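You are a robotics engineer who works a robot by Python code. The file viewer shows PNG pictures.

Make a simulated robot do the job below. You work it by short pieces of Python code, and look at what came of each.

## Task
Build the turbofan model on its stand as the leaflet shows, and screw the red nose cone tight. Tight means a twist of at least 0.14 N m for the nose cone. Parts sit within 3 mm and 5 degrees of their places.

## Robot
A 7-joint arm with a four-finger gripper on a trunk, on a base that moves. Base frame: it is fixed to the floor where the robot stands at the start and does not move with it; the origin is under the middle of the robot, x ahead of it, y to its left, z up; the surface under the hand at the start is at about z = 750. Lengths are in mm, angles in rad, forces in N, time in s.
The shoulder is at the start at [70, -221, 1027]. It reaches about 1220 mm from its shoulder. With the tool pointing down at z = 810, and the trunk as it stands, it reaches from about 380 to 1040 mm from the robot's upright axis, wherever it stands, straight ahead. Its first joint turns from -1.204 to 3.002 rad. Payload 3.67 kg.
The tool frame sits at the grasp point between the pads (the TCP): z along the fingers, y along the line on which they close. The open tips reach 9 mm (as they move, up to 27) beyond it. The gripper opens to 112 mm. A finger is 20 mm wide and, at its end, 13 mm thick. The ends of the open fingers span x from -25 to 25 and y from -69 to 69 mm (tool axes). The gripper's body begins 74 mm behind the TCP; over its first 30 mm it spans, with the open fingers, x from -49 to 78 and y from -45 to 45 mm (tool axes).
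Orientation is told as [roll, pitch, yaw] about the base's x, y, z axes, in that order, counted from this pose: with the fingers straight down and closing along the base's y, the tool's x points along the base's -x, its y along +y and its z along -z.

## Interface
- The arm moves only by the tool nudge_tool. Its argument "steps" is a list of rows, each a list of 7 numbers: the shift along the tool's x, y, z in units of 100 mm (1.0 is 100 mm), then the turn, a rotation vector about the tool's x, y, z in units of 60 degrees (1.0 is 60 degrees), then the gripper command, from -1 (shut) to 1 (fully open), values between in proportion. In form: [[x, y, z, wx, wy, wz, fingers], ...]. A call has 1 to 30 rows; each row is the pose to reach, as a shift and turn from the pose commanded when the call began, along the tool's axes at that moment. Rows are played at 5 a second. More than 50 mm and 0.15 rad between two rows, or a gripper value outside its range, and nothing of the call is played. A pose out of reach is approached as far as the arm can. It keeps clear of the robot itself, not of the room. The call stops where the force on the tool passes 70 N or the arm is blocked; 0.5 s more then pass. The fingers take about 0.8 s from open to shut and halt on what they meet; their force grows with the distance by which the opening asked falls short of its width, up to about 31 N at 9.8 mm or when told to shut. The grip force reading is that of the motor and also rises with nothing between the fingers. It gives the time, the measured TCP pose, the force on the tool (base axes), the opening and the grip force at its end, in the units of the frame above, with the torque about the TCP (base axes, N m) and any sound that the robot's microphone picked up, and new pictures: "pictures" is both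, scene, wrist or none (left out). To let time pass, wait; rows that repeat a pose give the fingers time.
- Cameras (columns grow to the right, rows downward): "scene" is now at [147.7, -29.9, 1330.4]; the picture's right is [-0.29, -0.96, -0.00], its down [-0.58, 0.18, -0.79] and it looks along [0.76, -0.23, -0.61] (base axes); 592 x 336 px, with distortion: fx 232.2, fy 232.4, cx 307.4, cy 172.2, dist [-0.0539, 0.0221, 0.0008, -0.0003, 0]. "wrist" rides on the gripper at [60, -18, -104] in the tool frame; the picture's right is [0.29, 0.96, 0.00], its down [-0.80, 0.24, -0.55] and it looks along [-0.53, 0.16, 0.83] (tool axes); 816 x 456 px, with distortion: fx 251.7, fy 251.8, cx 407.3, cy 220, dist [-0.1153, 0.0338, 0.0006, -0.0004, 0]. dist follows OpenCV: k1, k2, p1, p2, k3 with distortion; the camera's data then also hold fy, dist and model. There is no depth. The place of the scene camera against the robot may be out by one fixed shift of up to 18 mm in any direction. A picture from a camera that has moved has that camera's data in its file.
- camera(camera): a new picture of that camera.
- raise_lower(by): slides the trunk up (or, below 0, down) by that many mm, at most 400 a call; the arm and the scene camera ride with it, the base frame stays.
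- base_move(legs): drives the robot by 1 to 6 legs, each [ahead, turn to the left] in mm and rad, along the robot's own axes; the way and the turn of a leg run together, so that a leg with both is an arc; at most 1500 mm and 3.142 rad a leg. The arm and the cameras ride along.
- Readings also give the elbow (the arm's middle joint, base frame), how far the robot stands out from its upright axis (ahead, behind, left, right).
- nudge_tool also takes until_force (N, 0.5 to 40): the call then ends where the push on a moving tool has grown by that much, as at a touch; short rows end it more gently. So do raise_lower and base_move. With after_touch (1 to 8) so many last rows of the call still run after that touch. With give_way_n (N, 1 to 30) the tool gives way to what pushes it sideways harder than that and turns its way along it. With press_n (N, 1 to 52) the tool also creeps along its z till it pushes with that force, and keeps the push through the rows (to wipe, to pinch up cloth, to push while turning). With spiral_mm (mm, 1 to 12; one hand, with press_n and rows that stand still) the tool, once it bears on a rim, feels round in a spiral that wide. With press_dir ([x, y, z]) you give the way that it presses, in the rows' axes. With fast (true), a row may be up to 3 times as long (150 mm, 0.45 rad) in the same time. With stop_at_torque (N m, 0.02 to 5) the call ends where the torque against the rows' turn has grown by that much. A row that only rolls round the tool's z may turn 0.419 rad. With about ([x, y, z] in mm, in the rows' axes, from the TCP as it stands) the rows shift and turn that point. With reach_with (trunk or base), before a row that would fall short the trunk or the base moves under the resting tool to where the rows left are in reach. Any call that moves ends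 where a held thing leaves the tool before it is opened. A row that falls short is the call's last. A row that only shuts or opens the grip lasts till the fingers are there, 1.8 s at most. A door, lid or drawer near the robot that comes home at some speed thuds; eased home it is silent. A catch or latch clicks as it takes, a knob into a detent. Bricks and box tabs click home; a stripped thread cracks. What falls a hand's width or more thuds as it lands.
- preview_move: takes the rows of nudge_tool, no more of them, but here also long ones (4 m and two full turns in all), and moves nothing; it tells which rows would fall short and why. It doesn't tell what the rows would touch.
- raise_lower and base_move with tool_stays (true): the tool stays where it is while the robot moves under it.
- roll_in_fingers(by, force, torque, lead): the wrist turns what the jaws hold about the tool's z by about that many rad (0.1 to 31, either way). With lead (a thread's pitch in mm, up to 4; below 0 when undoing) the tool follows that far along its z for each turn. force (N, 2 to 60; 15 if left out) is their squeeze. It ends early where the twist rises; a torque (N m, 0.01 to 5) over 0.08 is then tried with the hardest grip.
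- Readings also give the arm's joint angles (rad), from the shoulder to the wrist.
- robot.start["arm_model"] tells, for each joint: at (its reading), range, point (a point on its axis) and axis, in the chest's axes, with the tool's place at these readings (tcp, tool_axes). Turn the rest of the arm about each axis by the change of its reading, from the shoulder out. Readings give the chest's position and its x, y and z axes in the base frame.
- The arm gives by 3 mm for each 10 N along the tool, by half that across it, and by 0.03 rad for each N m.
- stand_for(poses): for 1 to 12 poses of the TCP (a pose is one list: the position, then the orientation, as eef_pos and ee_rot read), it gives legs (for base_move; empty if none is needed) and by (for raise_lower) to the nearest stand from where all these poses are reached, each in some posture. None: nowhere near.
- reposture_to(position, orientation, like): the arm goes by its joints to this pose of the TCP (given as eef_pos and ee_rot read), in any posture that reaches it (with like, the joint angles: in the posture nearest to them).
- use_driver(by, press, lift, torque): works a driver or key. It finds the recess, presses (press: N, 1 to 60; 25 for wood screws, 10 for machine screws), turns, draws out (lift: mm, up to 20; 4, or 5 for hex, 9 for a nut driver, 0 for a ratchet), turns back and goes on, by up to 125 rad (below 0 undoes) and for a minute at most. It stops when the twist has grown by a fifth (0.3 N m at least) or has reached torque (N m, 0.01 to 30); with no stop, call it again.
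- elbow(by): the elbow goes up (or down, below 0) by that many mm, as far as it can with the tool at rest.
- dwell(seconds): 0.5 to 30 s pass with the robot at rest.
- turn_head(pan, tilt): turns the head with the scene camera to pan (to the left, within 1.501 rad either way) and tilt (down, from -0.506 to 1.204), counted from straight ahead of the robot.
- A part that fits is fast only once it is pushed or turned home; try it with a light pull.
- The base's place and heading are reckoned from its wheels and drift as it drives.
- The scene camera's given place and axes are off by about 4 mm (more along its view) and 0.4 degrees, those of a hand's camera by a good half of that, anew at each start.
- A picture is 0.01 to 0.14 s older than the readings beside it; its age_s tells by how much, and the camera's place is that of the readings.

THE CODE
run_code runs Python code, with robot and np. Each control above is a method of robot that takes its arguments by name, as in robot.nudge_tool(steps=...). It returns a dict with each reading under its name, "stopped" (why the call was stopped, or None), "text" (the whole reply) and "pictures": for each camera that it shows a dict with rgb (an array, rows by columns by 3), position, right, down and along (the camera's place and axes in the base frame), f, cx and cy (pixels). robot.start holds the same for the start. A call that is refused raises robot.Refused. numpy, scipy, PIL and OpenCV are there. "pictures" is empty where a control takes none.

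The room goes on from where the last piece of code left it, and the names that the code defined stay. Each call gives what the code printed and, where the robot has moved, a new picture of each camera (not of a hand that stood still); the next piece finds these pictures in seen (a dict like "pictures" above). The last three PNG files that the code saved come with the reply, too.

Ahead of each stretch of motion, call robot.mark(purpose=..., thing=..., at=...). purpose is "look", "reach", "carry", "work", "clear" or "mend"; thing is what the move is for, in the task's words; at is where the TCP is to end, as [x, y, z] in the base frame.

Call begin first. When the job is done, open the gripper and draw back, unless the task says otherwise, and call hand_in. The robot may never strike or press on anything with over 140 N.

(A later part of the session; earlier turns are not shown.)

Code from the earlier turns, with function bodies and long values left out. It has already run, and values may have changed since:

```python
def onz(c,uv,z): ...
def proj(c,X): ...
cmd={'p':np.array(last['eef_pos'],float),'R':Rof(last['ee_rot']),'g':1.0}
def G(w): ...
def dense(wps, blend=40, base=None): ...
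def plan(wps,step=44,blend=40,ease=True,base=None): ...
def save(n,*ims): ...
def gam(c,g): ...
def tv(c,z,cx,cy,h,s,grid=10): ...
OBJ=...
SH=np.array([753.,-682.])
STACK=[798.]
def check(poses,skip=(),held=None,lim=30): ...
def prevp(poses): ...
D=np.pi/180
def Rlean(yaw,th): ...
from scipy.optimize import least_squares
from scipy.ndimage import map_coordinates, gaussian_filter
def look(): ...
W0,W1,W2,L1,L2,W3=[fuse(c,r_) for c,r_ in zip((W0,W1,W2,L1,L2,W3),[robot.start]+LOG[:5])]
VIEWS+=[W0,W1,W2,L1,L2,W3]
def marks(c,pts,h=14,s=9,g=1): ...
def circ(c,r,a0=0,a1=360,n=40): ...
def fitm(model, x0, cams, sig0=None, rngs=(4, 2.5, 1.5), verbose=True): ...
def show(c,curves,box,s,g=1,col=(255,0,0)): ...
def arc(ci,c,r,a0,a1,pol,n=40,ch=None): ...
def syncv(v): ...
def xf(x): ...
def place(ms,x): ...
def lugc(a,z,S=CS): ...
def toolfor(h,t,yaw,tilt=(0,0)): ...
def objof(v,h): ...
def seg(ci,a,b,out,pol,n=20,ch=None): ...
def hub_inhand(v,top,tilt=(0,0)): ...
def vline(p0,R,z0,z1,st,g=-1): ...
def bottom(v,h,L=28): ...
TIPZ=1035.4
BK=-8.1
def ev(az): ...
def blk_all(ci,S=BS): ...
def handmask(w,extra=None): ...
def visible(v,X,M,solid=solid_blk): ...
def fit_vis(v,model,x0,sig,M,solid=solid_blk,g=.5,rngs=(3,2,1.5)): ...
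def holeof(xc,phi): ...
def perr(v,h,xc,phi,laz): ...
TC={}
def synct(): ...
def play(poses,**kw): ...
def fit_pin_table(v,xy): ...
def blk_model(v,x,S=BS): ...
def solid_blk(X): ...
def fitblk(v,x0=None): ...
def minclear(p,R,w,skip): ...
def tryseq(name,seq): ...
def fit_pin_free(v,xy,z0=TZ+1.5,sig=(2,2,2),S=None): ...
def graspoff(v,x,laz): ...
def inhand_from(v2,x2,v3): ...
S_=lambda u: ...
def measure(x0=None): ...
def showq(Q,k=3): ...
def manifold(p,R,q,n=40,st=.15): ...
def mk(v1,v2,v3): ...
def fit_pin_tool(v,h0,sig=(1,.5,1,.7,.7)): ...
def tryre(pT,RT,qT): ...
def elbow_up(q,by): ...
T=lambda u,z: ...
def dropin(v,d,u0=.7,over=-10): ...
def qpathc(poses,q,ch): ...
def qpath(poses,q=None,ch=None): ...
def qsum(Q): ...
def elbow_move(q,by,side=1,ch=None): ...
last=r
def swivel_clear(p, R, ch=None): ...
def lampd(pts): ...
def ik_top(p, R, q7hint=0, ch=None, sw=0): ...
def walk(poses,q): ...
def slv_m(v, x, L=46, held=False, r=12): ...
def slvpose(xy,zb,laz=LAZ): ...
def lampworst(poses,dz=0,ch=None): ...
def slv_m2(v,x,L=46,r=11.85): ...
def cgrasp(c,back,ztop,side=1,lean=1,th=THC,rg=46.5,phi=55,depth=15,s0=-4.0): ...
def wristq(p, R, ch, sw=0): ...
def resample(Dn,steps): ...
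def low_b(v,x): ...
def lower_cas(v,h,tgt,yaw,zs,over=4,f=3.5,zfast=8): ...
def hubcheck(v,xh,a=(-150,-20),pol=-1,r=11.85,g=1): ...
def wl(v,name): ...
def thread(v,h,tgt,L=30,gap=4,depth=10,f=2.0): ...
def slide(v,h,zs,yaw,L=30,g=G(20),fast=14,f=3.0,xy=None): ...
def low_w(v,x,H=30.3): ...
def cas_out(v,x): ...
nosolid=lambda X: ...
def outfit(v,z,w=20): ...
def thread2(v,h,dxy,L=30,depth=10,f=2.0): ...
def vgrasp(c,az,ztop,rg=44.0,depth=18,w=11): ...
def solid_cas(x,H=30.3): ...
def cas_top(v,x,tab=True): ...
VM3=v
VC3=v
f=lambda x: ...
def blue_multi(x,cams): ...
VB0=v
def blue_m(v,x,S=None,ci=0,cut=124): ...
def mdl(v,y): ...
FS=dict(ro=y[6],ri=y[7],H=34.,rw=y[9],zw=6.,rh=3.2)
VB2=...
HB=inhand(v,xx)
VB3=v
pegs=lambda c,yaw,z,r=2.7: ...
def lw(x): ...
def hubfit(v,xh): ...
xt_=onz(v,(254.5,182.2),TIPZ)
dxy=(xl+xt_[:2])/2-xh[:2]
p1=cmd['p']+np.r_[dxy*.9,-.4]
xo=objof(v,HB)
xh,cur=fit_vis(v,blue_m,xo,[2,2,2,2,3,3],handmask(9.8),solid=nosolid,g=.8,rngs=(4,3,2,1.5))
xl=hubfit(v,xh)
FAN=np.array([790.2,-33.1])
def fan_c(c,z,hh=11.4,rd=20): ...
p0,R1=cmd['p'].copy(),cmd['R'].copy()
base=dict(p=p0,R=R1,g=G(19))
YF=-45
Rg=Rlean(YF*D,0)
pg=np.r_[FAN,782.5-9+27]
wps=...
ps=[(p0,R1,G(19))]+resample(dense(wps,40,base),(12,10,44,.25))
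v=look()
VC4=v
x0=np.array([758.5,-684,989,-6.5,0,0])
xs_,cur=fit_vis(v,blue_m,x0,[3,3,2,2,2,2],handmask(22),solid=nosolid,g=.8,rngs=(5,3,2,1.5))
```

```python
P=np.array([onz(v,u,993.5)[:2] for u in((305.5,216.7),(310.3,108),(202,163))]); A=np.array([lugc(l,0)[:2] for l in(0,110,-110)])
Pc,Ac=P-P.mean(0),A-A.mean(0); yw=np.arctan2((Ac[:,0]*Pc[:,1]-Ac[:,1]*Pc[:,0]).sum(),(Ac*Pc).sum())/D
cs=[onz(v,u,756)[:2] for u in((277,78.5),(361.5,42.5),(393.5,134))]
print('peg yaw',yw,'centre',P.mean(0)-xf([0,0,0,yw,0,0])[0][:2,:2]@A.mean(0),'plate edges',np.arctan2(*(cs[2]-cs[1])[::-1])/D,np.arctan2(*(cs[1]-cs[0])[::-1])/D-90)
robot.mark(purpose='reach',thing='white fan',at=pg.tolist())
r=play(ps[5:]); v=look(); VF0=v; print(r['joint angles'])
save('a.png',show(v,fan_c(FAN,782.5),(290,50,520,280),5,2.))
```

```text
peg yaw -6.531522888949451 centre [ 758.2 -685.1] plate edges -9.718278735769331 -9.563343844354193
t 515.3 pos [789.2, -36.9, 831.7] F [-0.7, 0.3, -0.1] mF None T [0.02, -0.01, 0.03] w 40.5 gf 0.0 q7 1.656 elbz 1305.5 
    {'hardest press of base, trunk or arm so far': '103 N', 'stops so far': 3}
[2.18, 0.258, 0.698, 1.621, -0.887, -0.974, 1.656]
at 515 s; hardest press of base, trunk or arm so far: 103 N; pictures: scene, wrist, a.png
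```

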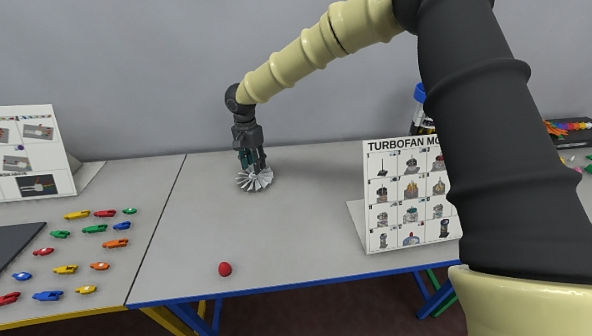

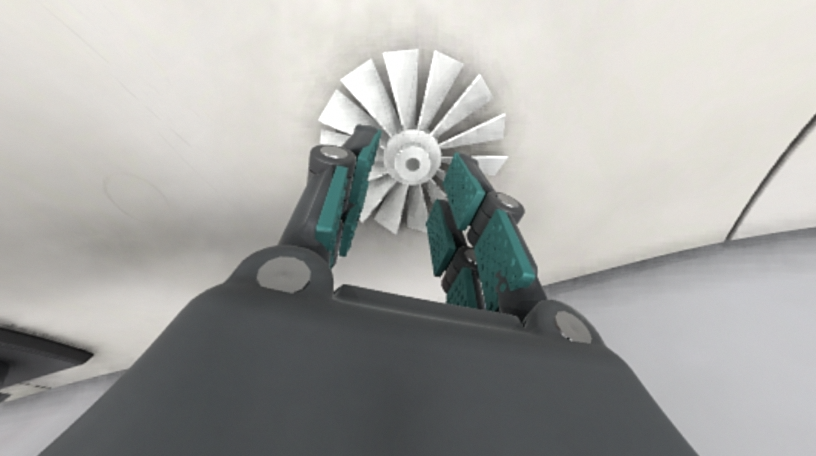

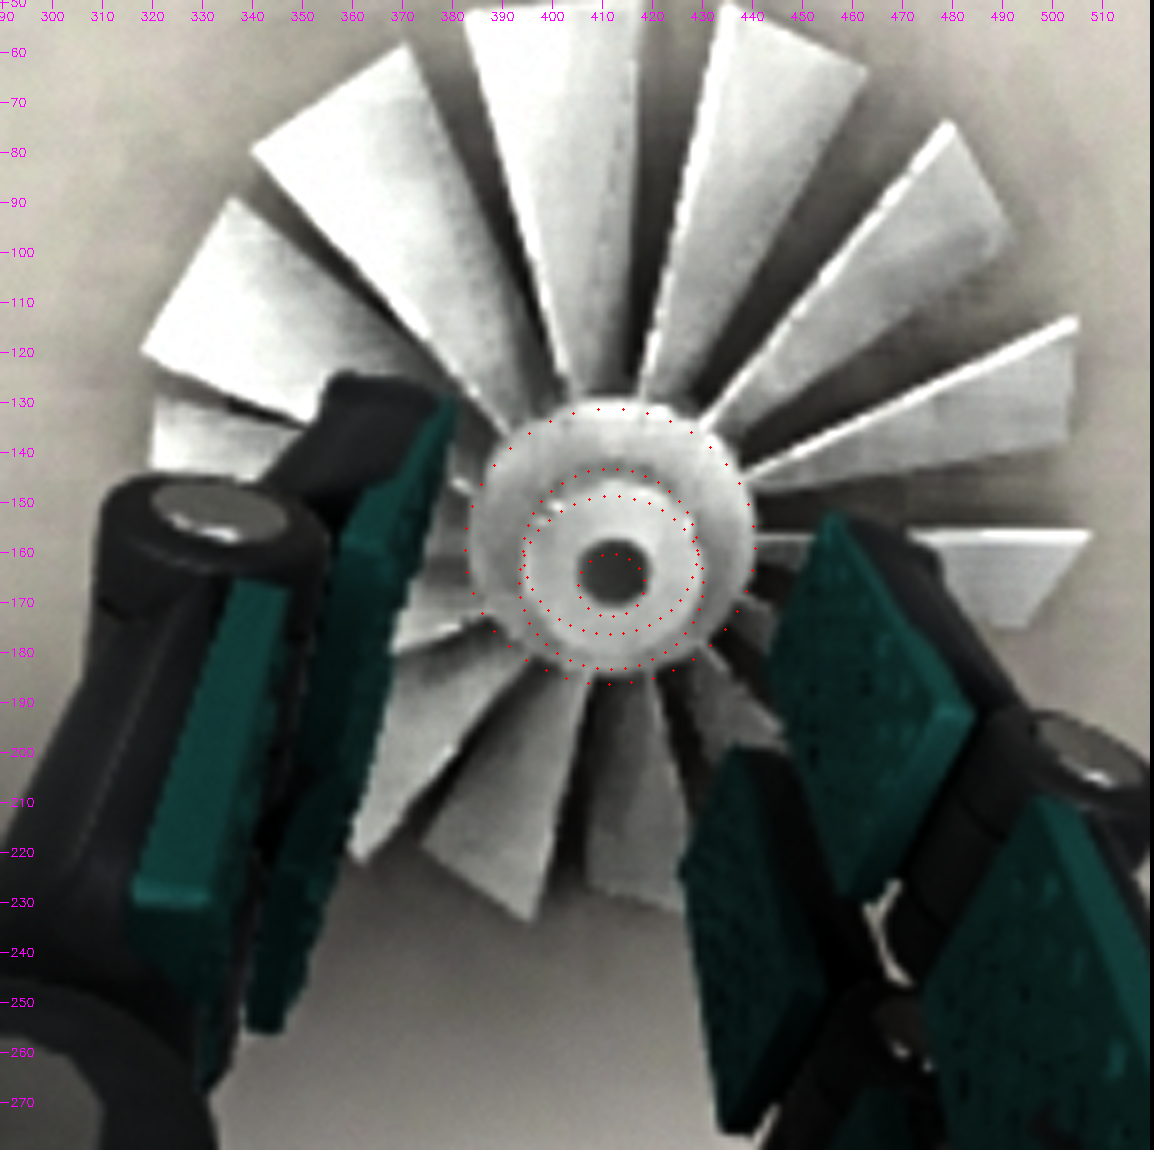

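```python
def plate_m(x,ci=0):
    cx,cy,yaw,hw,z=x; o=[]
    o.append(seg(ci,(-hw+8,hw,0),(hw*.3,hw,0),(0,1,0),1,30)); o.append(seg(ci,(-hw,hw-8,0),(-hw,-hw*.5,0),(-1,0,0),1,30))
    return place(o,[cx,cy,z,yaw,0,0])
for nm,w in(('VC4',VC4),('VC3',VC3),('VM3',VM3),('VB3',VB3)):
    # edge lines of the plate, traced on the plane z=756
    out=[]
    for (a,b,n) in(((-60,70),(40,70),(0,1)),((-70,60),(-70,-20),(-1,0))):
        R,t=xf([*SH,756,BK,0,0]); X=np.linspace((*a,0),(*b,0),40)@R.T+t; N=R@np.r_[n,0]
        offs=np.arange(-14,14,.25); prof=np.array([map_coordinates(w['rgb'].mean(2),proj(w,X+N*o)[:,::-1].T,order=1) for o in offs])
        g=np.gradient(gaussian_filter(prof,(2,0)),axis=0); i=g.argmax(0); ok=(prof[np.clip(i-10,0,None),np.arange(40)]<90)&(g.max(0)>2)
        s=np.linspace(0,np.hypot(b[0]-a[0],b[1]-a[1]),40)
        if ok.sum()>12:
            fit=least_squares(lambda p:p[0]+p[1]*s[ok]-offs[i][ok],[0,0],loss='cauchy',f_scale=.3); out.append((round(fit.x[0],1),round(BK+np.arctan(fit.x[1])/D*(1 if n==(0,1) else -1),2),int(ok.sum())))
    print(nm,out)
save('a.png',tv(gam(VC4,.7),756,759,-685,100,4),tv(gam(W2,.7),756,759,-685,100,4))
```

```text
VC4 [(np.float64(-1.0), np.float64(-7.98), 40), (np.float64(0.3), np.float64(-8.0), 39)]
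VC3 [(np.float64(-0.7), np.float64(-8.03), 40), (np.float64(1.0), np.float64(-7.83), 40)]
VM3 [(np.float64(-0.6), np.float64(-7.85), 18), (np.float64(0.5), np.float64(-8.06), 40)]
VB3 [(np.float64(-1.7), np.float64(-8.07), 40), (np.float64(1.7), np.float64(-7.99), 30)]
at 515 s; hardest press of base, trunk or arm so far: 103 N; pictures: a.png
```

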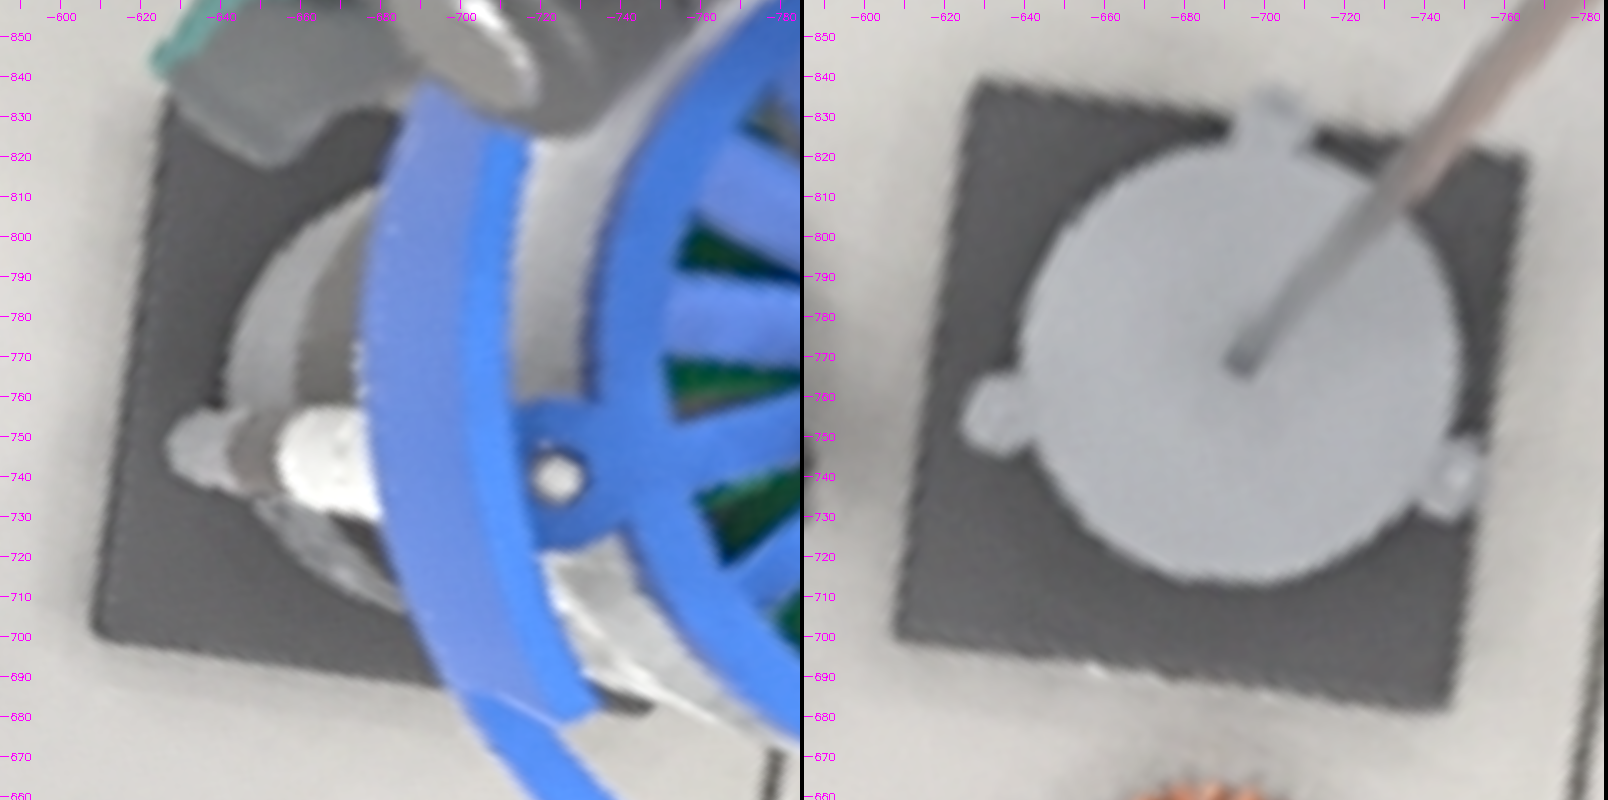

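```python
def fanv_m(v,x,full=True):
    o=[arc(0,(0,0,0),4.35,0,360,1,30),arc(0,(0,0,-11.4),20,0,360,-1,70)]
    return place(o,[x[0],x[1],x[2],0,0,0])
xf_,cur=fit_vis(v,fanv_m,np.array([*onz(v,(412,163.7),782.5)[:2],782.5]),[3,3,.7],handmask(40),solid=nosolid,g=1.8,rngs=(3,2,1.5))
pg=np.r_[xf_[:2],782.5-9.3+26.9]; syncv(v); print(pg-v['tp'])
robot.mark(purpose='reach',thing='white fan',at=pg.tolist())
r=play(plan([(pg+[0,0,17],Rg,G(37),5),(pg,Rg,G(33))],step=12)); v=look(); VF1=v
xf1,cur=fit_vis(v,fanv_m,xf_,[3,3,.7],handmask(33),solid=nosolid,g=1.3,rngs=(4,3,2,1.5))
print(hub_inhand(v,xf1)[1])
save('a.png',show(v,cur,(320,100,500,270),6,1.2))
```

```text
fit [789.11, -32.25, 781.87] sd [0.14, 0.08, 0.36] res 0.23 n 102
[  0.6   4.3 -32. ]
t 517.0 pos [789.8, -30.7, 800.5] F [0.1, -0.6, 1.5] mF None T [-0.02, -0.01, 0.01] w 32.7 gf 0.1 q7 1.677 elbz 1289.1 
    {'hardest press of base, trunk or arm so far': '103 N', 'stops so far': 3}
fit [789.98, -32.08, 778.31] sd [0.29, 0.15, 0.69] res 0.33 n 60
[-1.5 -0.4 21.7]
at 517 s; hardest press of base, trunk or arm so far: 103 N; pictures: scene, wrist, a.png
```

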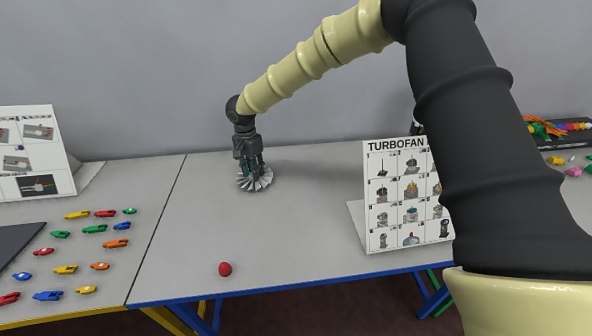

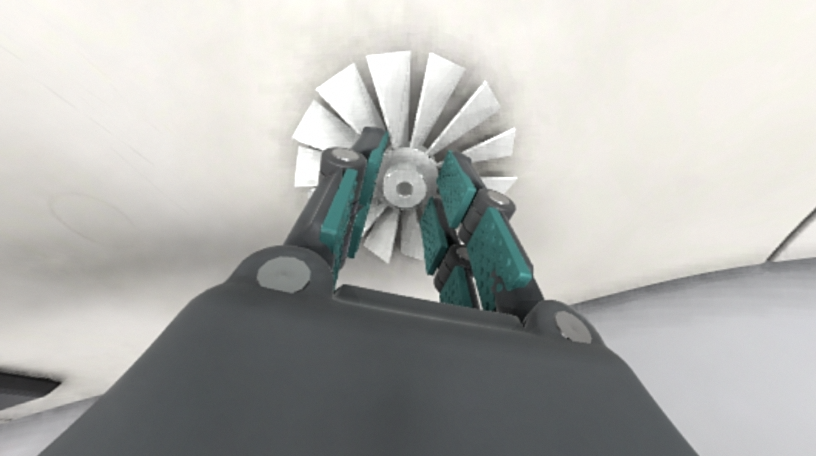

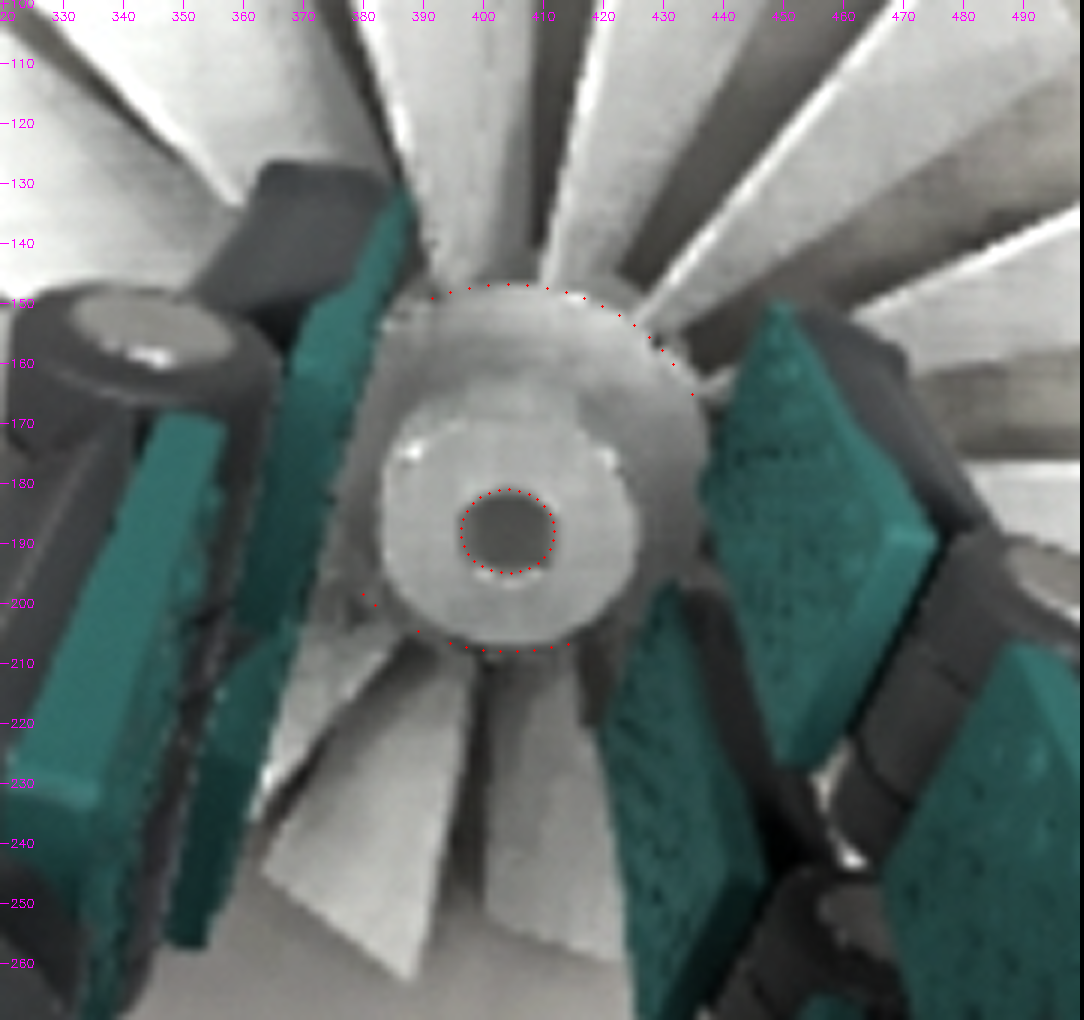

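```python
print(hub_inhand(v,onz(v,(404.2,188),782.3))[1])
robot.mark(purpose='reach',thing='white fan',at=pg.tolist())
r=play([(cmd['p'].copy(),cmd['R'].copy(),-1)]); v=look(); VF2=v
fb=lambda v,x,z:[arc(0,(x[0],x[1],z),4.35,0,360,1,30)]
xb_=fitm(lambda x:fb(v,x,782.3),onz(v,(404.2,188),782.3)[:2],[v],[3,3],rngs=(4,3,2,1.5))
HF=hub_inhand(v,np.r_[xb_,782.3]); print(HF[1])
save('a.png',show(v,[circ((*xb_,782.3),4.35),circ((*xb_,782.3),12),circ((*xb_,770.9),20)],(270,30,540,290),4,1.2))
```

```text
[ 0.6 -1.  17.7]
t 517.7 pos [789.9, -31.0, 800.3] F [-0.3, 1.3, -0.4] mF [0.11, 0.1, 0.59] T [0.02, -0.02, 0.0] w 20.2 gf 30.8 q7 1.676 elbz 1287.8 
    {'hardest press of base, trunk or arm so far': '103 N', 'stops so far': 3}
fit [787.92, -31.4] sd [0.1, 0.1] med res 0.25 n [25]
[ 0.7 -1.3 17.5]
at 518 s; hardest press of base, trunk or arm so far: 103 N; pictures: scene, wrist, a.png
```

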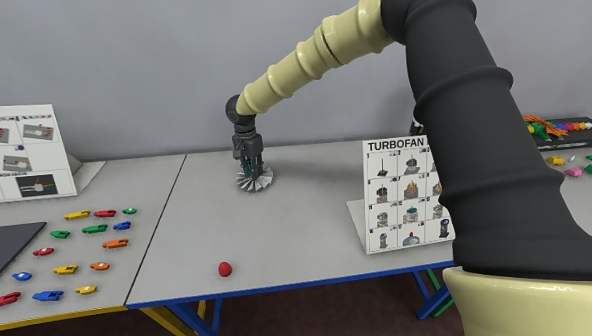

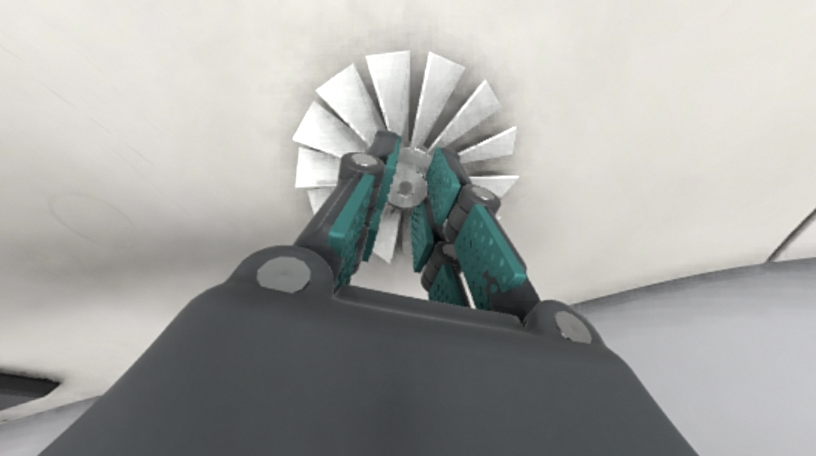

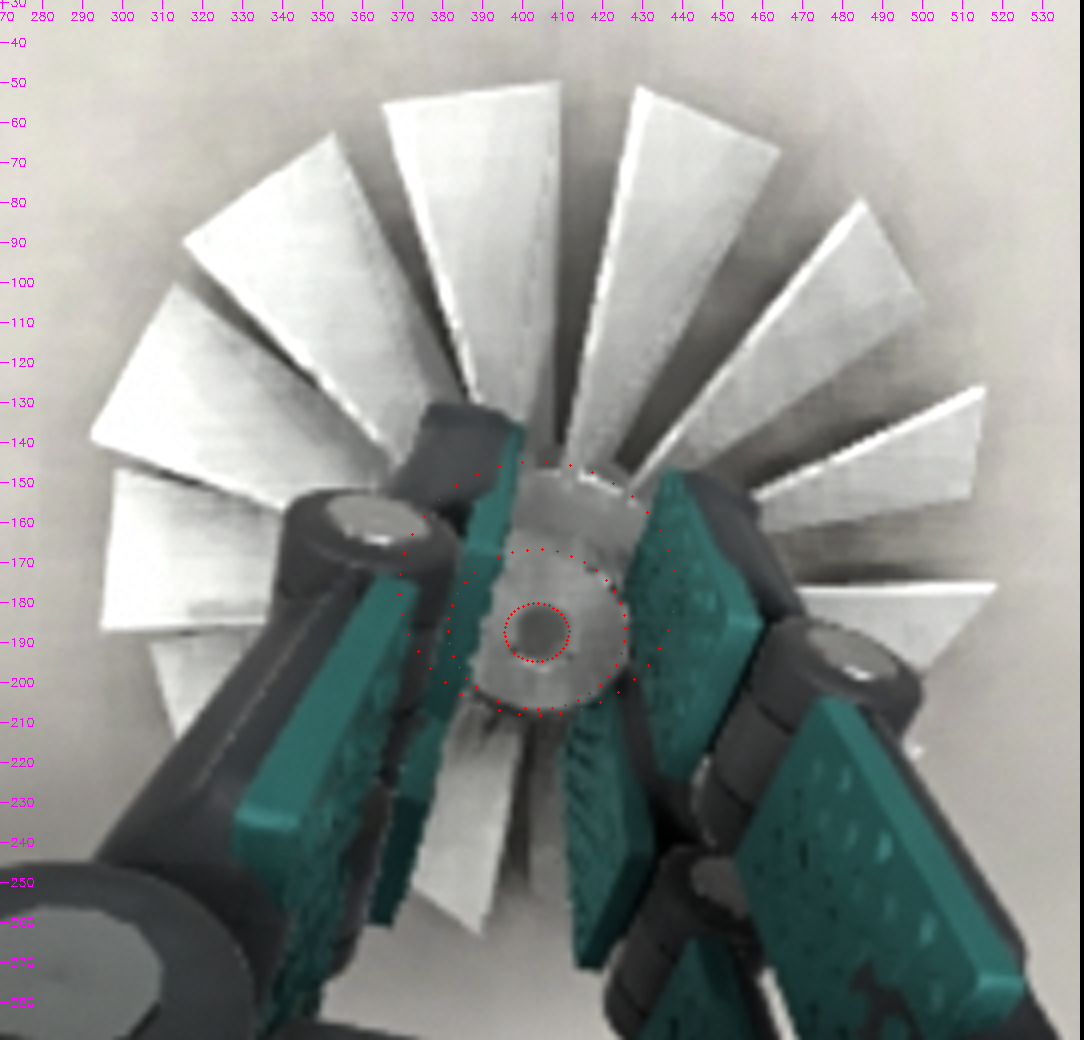

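```python
OBJ.pop('fan',None)
HF=(HF[0],np.array([.4,-.5,17.7])); SV=np.array([758.2,-684.3])
synct(); p0,R1=cmd['p'].copy(),cmd['R'].copy()
pe,Re=toolfor(HF,[*SV,TIPZ+34+7],YF)
wp=[(p0+[0,0,70],R1,-1,50),(np.array([770,-400,pe[2]+22]),Re,-1,150),(pe+[0,0,20],Re,-1,14),(pe,Re,-1)]
ps=resample(dense(wp),(16,6,44,.35))
FP=np.vstack([circ((0,0,-11),68),circ((0,0,-28),68),circ((0,0,-34),12)])@HF[0].T+HF[1]
check([(p0,R1,-1)]+ps,skip=('table',),held=FP,lim=70); print([(bottom(dict(tp=p,tR=R),HF,34)-[*SV,TIPZ]).round().tolist() for p,R,g in ps[-9:]]); qsum(qpath(ps)); prevp(ps)
robot.mark(purpose='carry',thing='white fan',at=toolfor(HF,[*SV,1023],YF)[0].tolist())
r=play(ps); v=look(); VF3=v; print(r['joint angles'])
xo=objof(v,HF); print(xo,bottom(v,HF,34))
x0=np.array([*SV,989,-6.3,0,0])
save('a.png',show(v,[m[1] for m in blue_m(v,x0)]+[circ(xo[:3],4.35)],(270,20,550,290),4,1.))
```

```text
clear: {'wall': (57, 21.0), 'shaft': (8, 22.0), 'stack': (19, 22.0)} wrist-shoulder 730 879 rows 23
[[9.0, 232.0, 20.0], [7.0, 189.0, 26.0], [6.0, 147.0, 28.0], [4.0, 104.0, 28.0], [2.0, 62.0, 27.0], [1.0, 25.0, 27.0], [0.0, 4.0, 26.0], [0.0, 0.0, 14.0], [0.0, 0.0, 7.0]]
end q [2.53, 0.93, 0.5, 1.17, -1.02, -1.59, 0.74] err 0.1 fore 161.0 lamp 226.0 @ 5 elbz max 1360.0 dq 0.07
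every row is in reach
t 523.1 pos [758.9, -686.0, 1092.2] F [0.2, 0.0, -0.8] mF None T [-0.02, 0.0, 0.01] w 20.2 gf 30.7 q7 0.733 elbz 1288.2 
    {'hardest press of base, trunk or arm so far': '103 N', 'stops so far': 3}
[2.541, 0.927, 0.483, 1.169, -1.011, -1.587, 0.733]
[ 758.1 -685.9 1074.9  -45.2    0.1   -0. ] [ 758.1 -685.8 1040.9]
at 523 s; hardest press of base, trunk or arm so far: 103 N; pictures: scene, wrist, a.png
```

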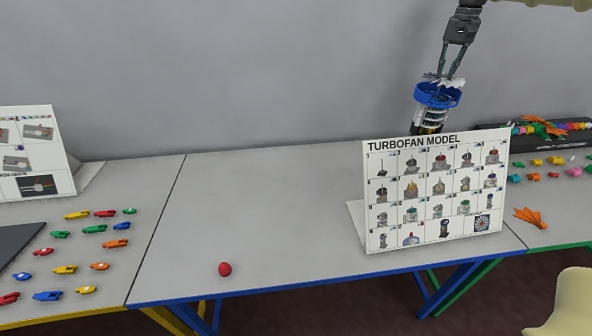

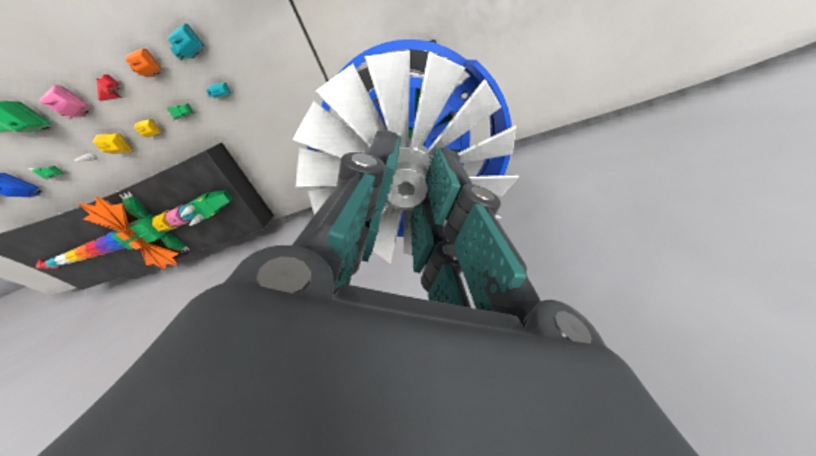

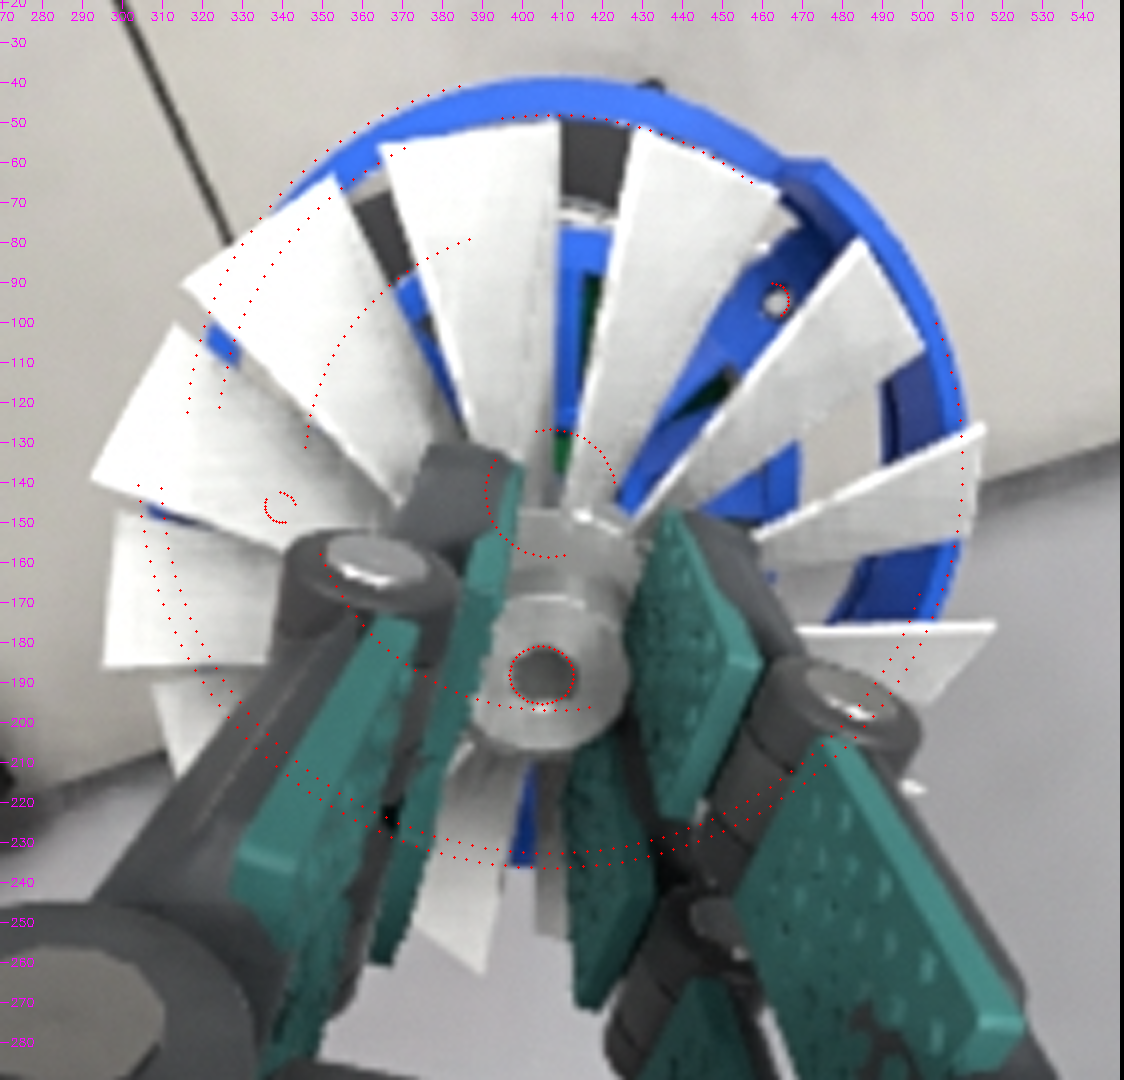

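```python
def bl2(x): return place([arc(0,(0,0,6),FS['ro'],130,196,1,40,(1,0,0)),arc(0,(0,0,34),FS['ro'],76,120,1,30,(1,0,0)),arc(0,(0,0,34),FS['ro'],56,64,1,6,(1,0,0)),arc(0,(0,0,34),FS['ro'],-31,-28,1,4,(1,0,0))],[*x,-6.3,0,0])
xl=fitm(bl2,[*SV,989],[v],[2,2,1],rngs=(3,2,1.5))
b=bottom(v,HF,34); dxy=xl[:2]+[0.1,-.3]-b[:2]; print(dxy)
save('b.png',show(v,[m[1] for m in bl2(xl)],(300,20,530,250),4,1.))
robot.mark(purpose='carry',thing='white fan',at=toolfor(HF,[*SV,1023],YF)[0].tolist())
r,v=thread2(v,HF,dxy*.8,L=34,depth=10)
```

```text
fit [759.11, -683.41, 988.79] sd [0.05, 0.07, 0.22] med res 0.01 n [39, 27, 6, 4]
[1.1 2.1]
t 525.5 pos [759.7, -684.5, 1078.0] F [-1.3, 0.6, 0.1] mF None T [0.05, 0.06, 0.02] w 20.2 gf 30.5 q7 0.744 elbz 1280.3 
    {'hardest press of base, trunk or arm so far': '103 N', 'stops so far': 3}
bottom [ 758.7 -684.3 1026.9]
at 525 s; hardest press of base, trunk or arm so far: 103 N; pictures: scene, wrist, b.png
```

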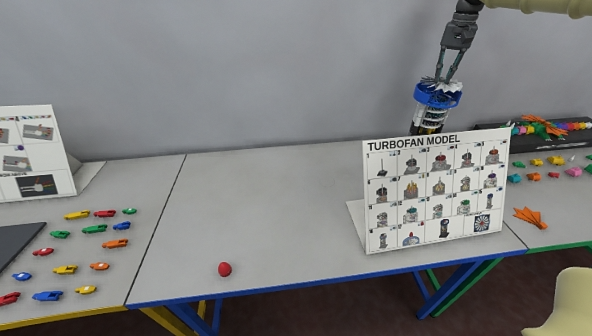

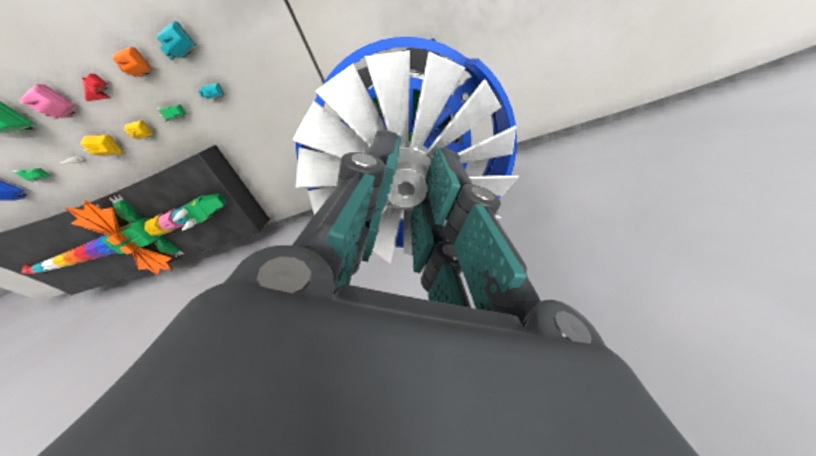

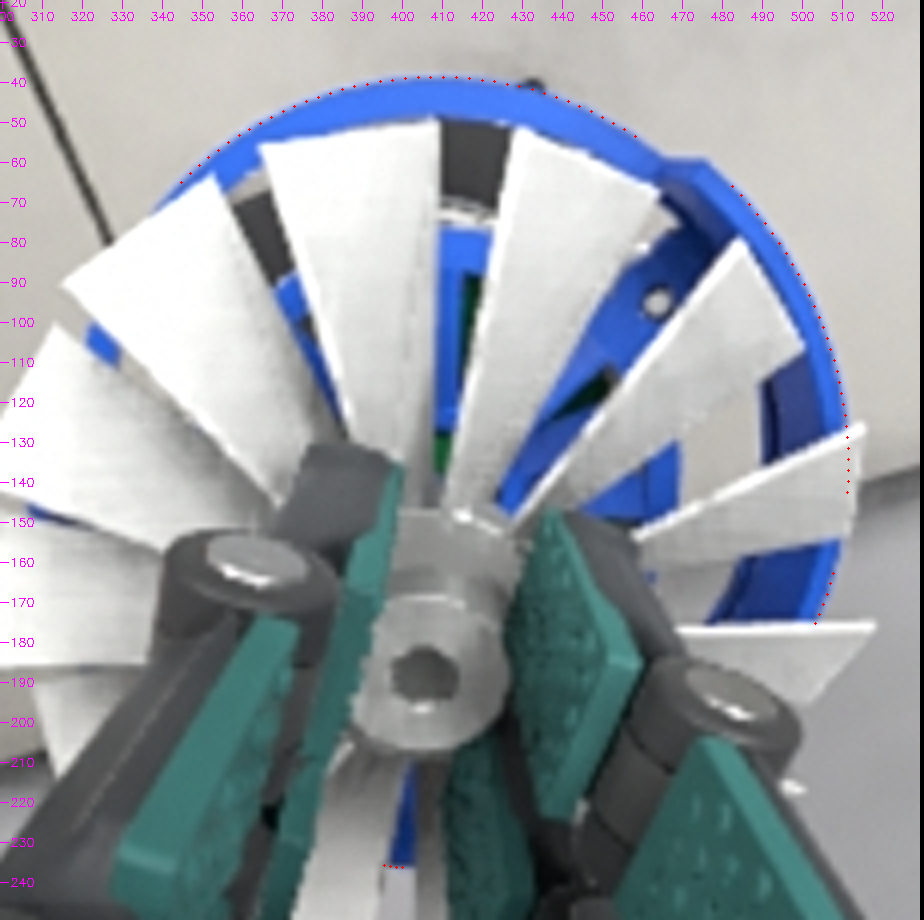

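```python
p1,R1=cmd['p'].copy()+[-.3,0,0],cmd['R'].copy()
robot.mark(purpose='carry',thing='white fan',at=toolfor(HF,[*SV,1023],YF)[0].tolist())
r=play(vline(p1,R1,1026,1000,4.4)+vline(p1+[0,0,-26],R1,1000,984,2.3),until_force=3.5); v=look(); VF4=v
print(bottom(v,HF,34)); xo=objof(v,HF)
xl=fitm(bl2,[*xo[:2],989],[v],[2,2,1],rngs=(4,3,2,1.5))
save('a.png',show(v,[m[1] for m in bl2(xl)]+[circ((*xo[:2],TIPZ),3.8),circ(xo[:3],12)],(260,10,560,300),4,1.))
```

```text
t 528.5 pos [759.0, -682.5, 1041.1] F [0.7, 0.3, 0.4] mF None T [0.0, -0.03, -0.02] w 20.2 gf 30.7 q7 0.761 elbz 1272.3 STOP stopped in row 13: the force on the tool changed by as much as was asked; the commanded pose now lies on the r
    {'hardest press of base, trunk or arm so far': '103 N', 'stops so far': 3}
[ 758.1 -682.8  989.3]
fit [758.45, -682.51, 989.26] sd [0.04, 0.05, 0.12] med res 0.01 n [40, 30, 6, 4]
at 529 s; hardest press of base, trunk or arm so far: 103 N; pictures: scene, wrist, a.png
```

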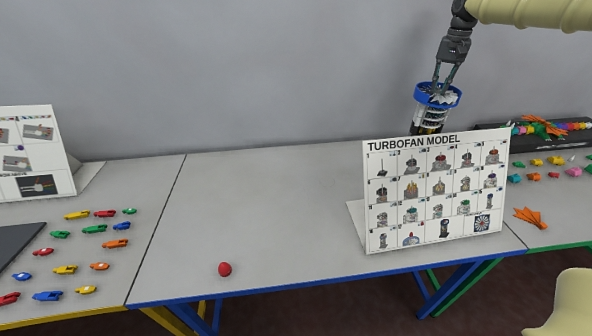

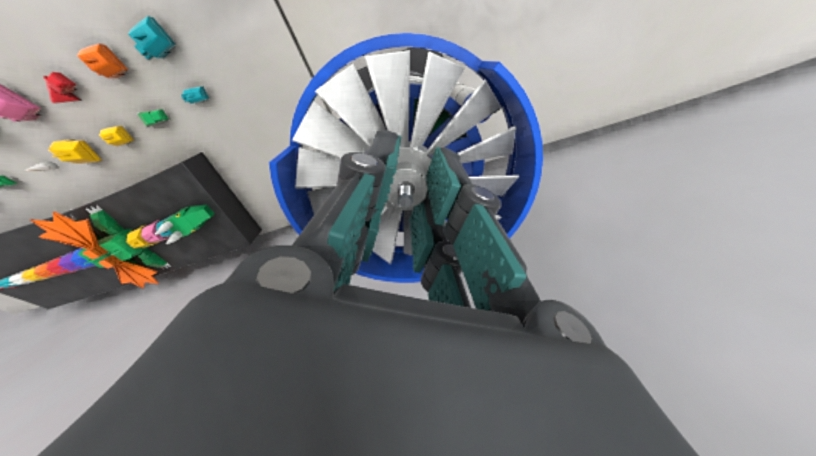

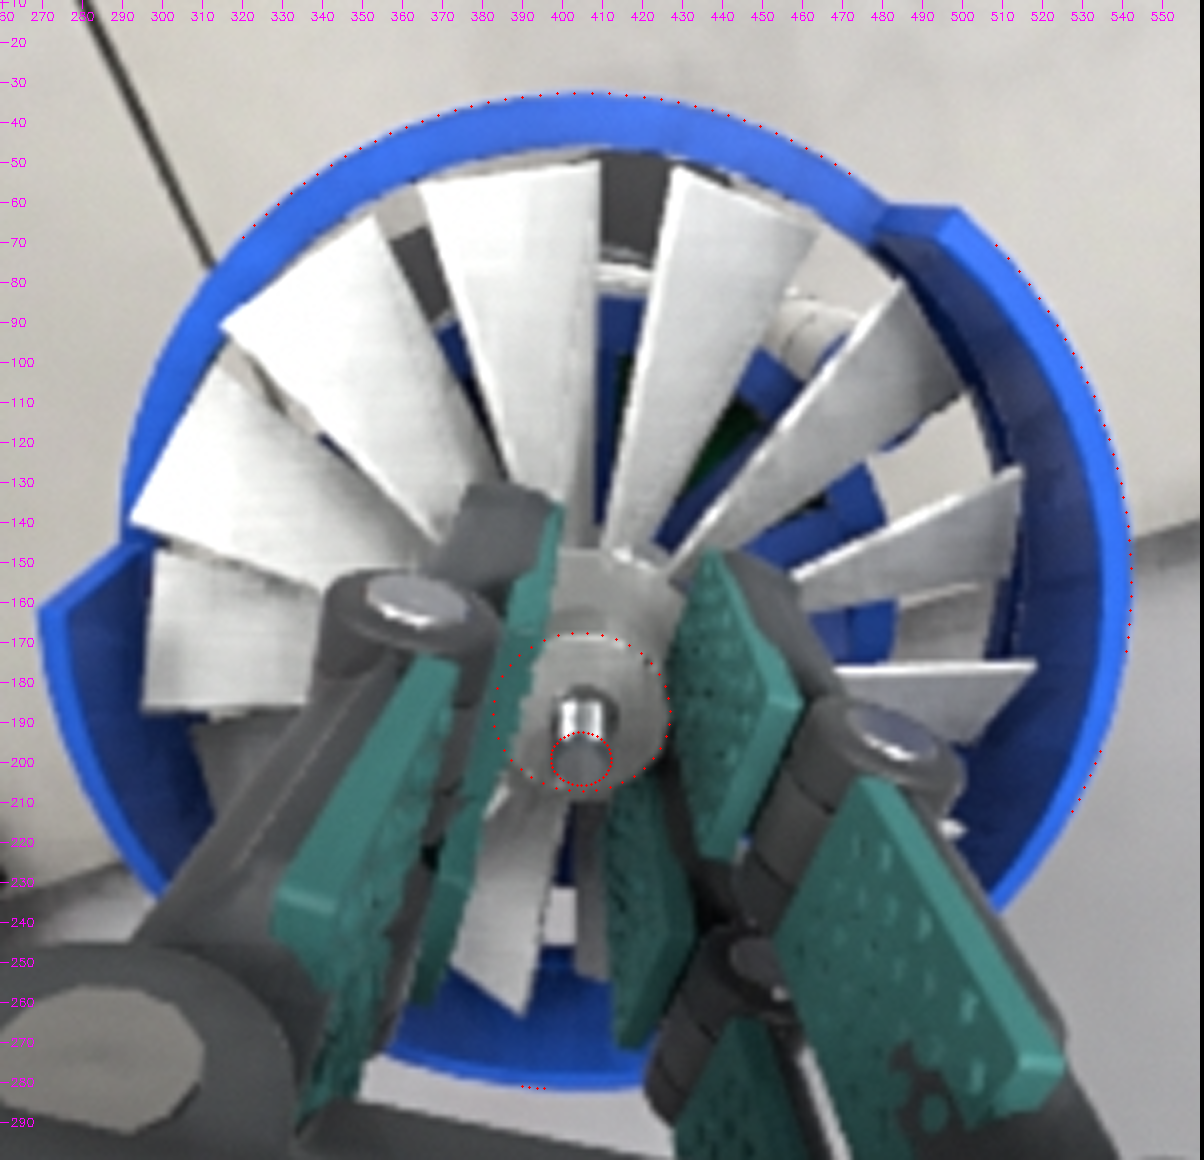

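```python
print(last['text'])
CONE=np.array([475.,83.])
syncv(v); TC.update(p=cmd['p'].copy(),R=cmd['R'].copy())
p0,R1=cmd['p'].copy(),cmd['R'].copy(); base=dict(p=p0,R=R1,g=G(30))
for YC in (0,30,60):
    Rg=Rlean(YC*D,0); pg=np.r_[CONE,749+3+27]
    wps=[(p0+[0,0,38],R1,G(30),12),(p0+[-6,60,46],R1,G(32),30),(np.array([690,-220,1040.]),Rlean((YF+YC)/2*D,0),G(42),150),(pg+[0,0,115],Rg,G(50),50),(pg+[0,0,52],Rg,G(50))]
    ps=[(p0,R1,G(30))]+resample(dense(wps,40,base),(12,10,46,.25))
    check(ps,skip=('stack',),lim=70); Q=qpath(ps+[(pg,Rg,0)]); qsum(Q)
    pe=np.r_[SV,1035+30]; Q2=walk([(pg,Rg),(pg+[0,0,150],Rg),(np.array([720,-250,1090]),Rg),(pe,Rg)],Q[-1,:7]); qsum(Q2)
c_=[w for w in VIEWS if np.linalg.norm(w['position']-[*CONE,770])<330 and 20<proj(w,[*CONE,770])[0]<800 and 10<proj(w,[*CONE,770])[1]<300 and (w['along']@(np.r_[CONE,770]-w['position']))>0.4*np.linalg.norm(np.r_[CONE,770]-w['position'])]
print(len(c_))
ims=[marks(w,[proj(w,[*CONE,770])],40,5,.7) for w in c_[:4]]
if ims: save('a.png',*ims)
```

```text
time: 528.5
eef_pos: [759.0, -682.5, 1041.1]
ee_rot: [0.0, 0.001, -0.788]
ft_force: [0.7, 0.3, 0.4]
ft_torque: [0.0, -0.03, -0.02]
grip_width: 20.2
finger_force: 30.7
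joint angles: [2.515, 0.96, 0.469, 1.232, -1.031, -1.515, 0.761]
elbow: [278.6, -638.7, 1272.3]
joints allow a turn about the tool's z of: [3.316, -3.84]
trunk travel left (down, up): [-485.0, 355.0]
robot x, y, heading: [-0.3, -0.4, 0.002]
stands out: [808.0, 280.0, 300.0, 751.0]
chest position: [-0.1, 0.5, 1036.7]
chest axes: [[1.0, 0.0, -0.0003], [0.0, 1.0, 0.0009], [0.0003, -0.0009, 1.0]]
head pan, tilt: [-0.291, 0.719]
hardest press of base, trunk or arm so far: 103 N
stops so far: 3
stopped in row 13: the force on the tool changed by as much as was asked; the commanded pose now lies on the row's line, as far along as the tool got
clear: {'table': (57, 25.0), 'shaft': (10, 1.3), 'cone': (19, 25.0)} wrist-shoulder 507 868 rows 26
end q [2.32, 0.05, 0.81, 2.23, -1.15, -0.65, 1.66] err 0.3 fore 197.0 lamp 172.0 @ 22 elbz max 1412.0 dq 0.1
end q [2.45, 1.02, 0.67, 1.2, -1.15, -1.63, -0.0] err 0.3 fore 194.0 lamp 165.0 @ 10 elbz max 1422.0 dq 0.09
clear: {'table': (57, 25.0), 'shaft': (10, 1.3), 'cone': (19, 25.0)} wrist-shoulder 507 868 rows 26
end q [2.26, 0.11, 0.87, 2.23, -1.23, -0.74, 1.19] err 0.2 fore 197.0 lamp 190.0 @ 22 elbz max 1390.0 dq 0.1
end q [2.4, 1.04, 0.77, 1.2, -1.2, -1.66, -0.51] err 0.3 fore 185.0 lamp 181.0 @ 10 elbz max 1400.0 dq 0.09
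clear: {'table': (57, 25.0), 'shaft': (10, 1.3), 'cone': (19, 25.0)} wrist-shoulder 507 868 rows 26
end q [2.19, 0.16, 0.92, 2.23, -1.29, -0.82, 0.7] err 0.2 fore 195.0 lamp 208.0 @ 21 elbz max 1369.0 dq 0.1
end q [2.36, 1.06, 0.85, 1.2, -1.24, -1.69, -1.02] err 0.3 fore 177.0 lamp 199.0 @ 10 elbz max 1378.0 dq 0.09
2
at 529 s; hardest press of base, trunk or arm so far: 103 N; pictures: a.png
```

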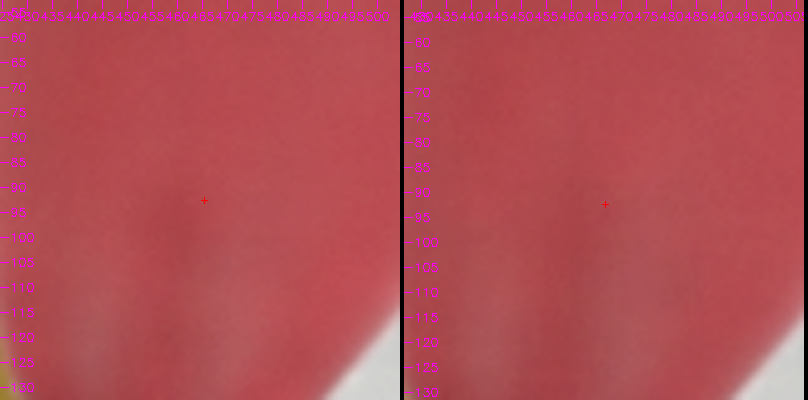

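```python
YC=0; Rg=Rlean(YC*D,0); pg=np.r_[CONE,749+3+27]
wps=[(p0+[0,0,40],R1,G(30),12),(p0+[-6,60,48],R1,G(32),30),(np.array([690,-220,1040.]),Rlean((YF+YC)/2*D,0),G(42),150),(pg+[0,0,115],Rg,G(50),50),(pg+[0,0,52],Rg,G(50))]
ps=[(p0,R1,G(30))]+resample(dense(wps,40,base),(12,10,46,.25)); prevp(ps+[(pg,Rg,0)]); print([(p-p0).round().tolist() for p,R,g in ps[:7]])
robot.mark(purpose='clear',thing='white fan',at=ps[4][0].tolist())
r=play(ps[:5]); VC5=look()
save('b.png',show(VC5,[circ((*SV,1023),12),circ((*SV,TIPZ),3.8)],(230,20,480,270),4,1.2))
robot.mark(purpose='reach',thing='red nose cone',at=pg.tolist())
r=play(ps[5:]); v=look(); VN0=v; print(r['joint angles'])
save('a.png',show(v,[circ((*CONE,749),16),circ((*CONE,790),1)],(360,100,460,220),9,.7))
```

```text
every row is in reach
[[0.0, 0.0, 0.0], [0.0, 0.0, 13.0], [-0.0, 0.0, 31.0], [-2.0, 17.0, 42.0], [-5.0, 44.0, 46.0], [-9.0, 80.0, 45.0], [-16.0, 123.0, 40.0]]
t 530.5 pos [755.2, -639.2, 1085.8] F [0.6, -0.2, -0.5] mF None T [-0.01, -0.02, -0.02] w 31.2 gf 0.0 q7 0.82 elbz 1293.8 
    {'hardest press of base, trunk or arm so far': '103 N', 'stops so far': 3}
t 535.7 pos [472.1, 80.9, 828.4] F [-0.3, -0.4, 0.1] mF None T [0.02, -0.01, 0.01] w 50.1 gf 0.1 q7 1.595 elbz 1394.0 
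    {'hardest press of base, trunk or arm so far': '103 N', 'stops so far': 3}
[2.372, 0.117, 0.873, 2.239, -1.07, -0.733, 1.595]
at 536 s; hardest press of base, trunk or arm so far: 103 N; pictures: scene, wrist, b.png, a.png
```

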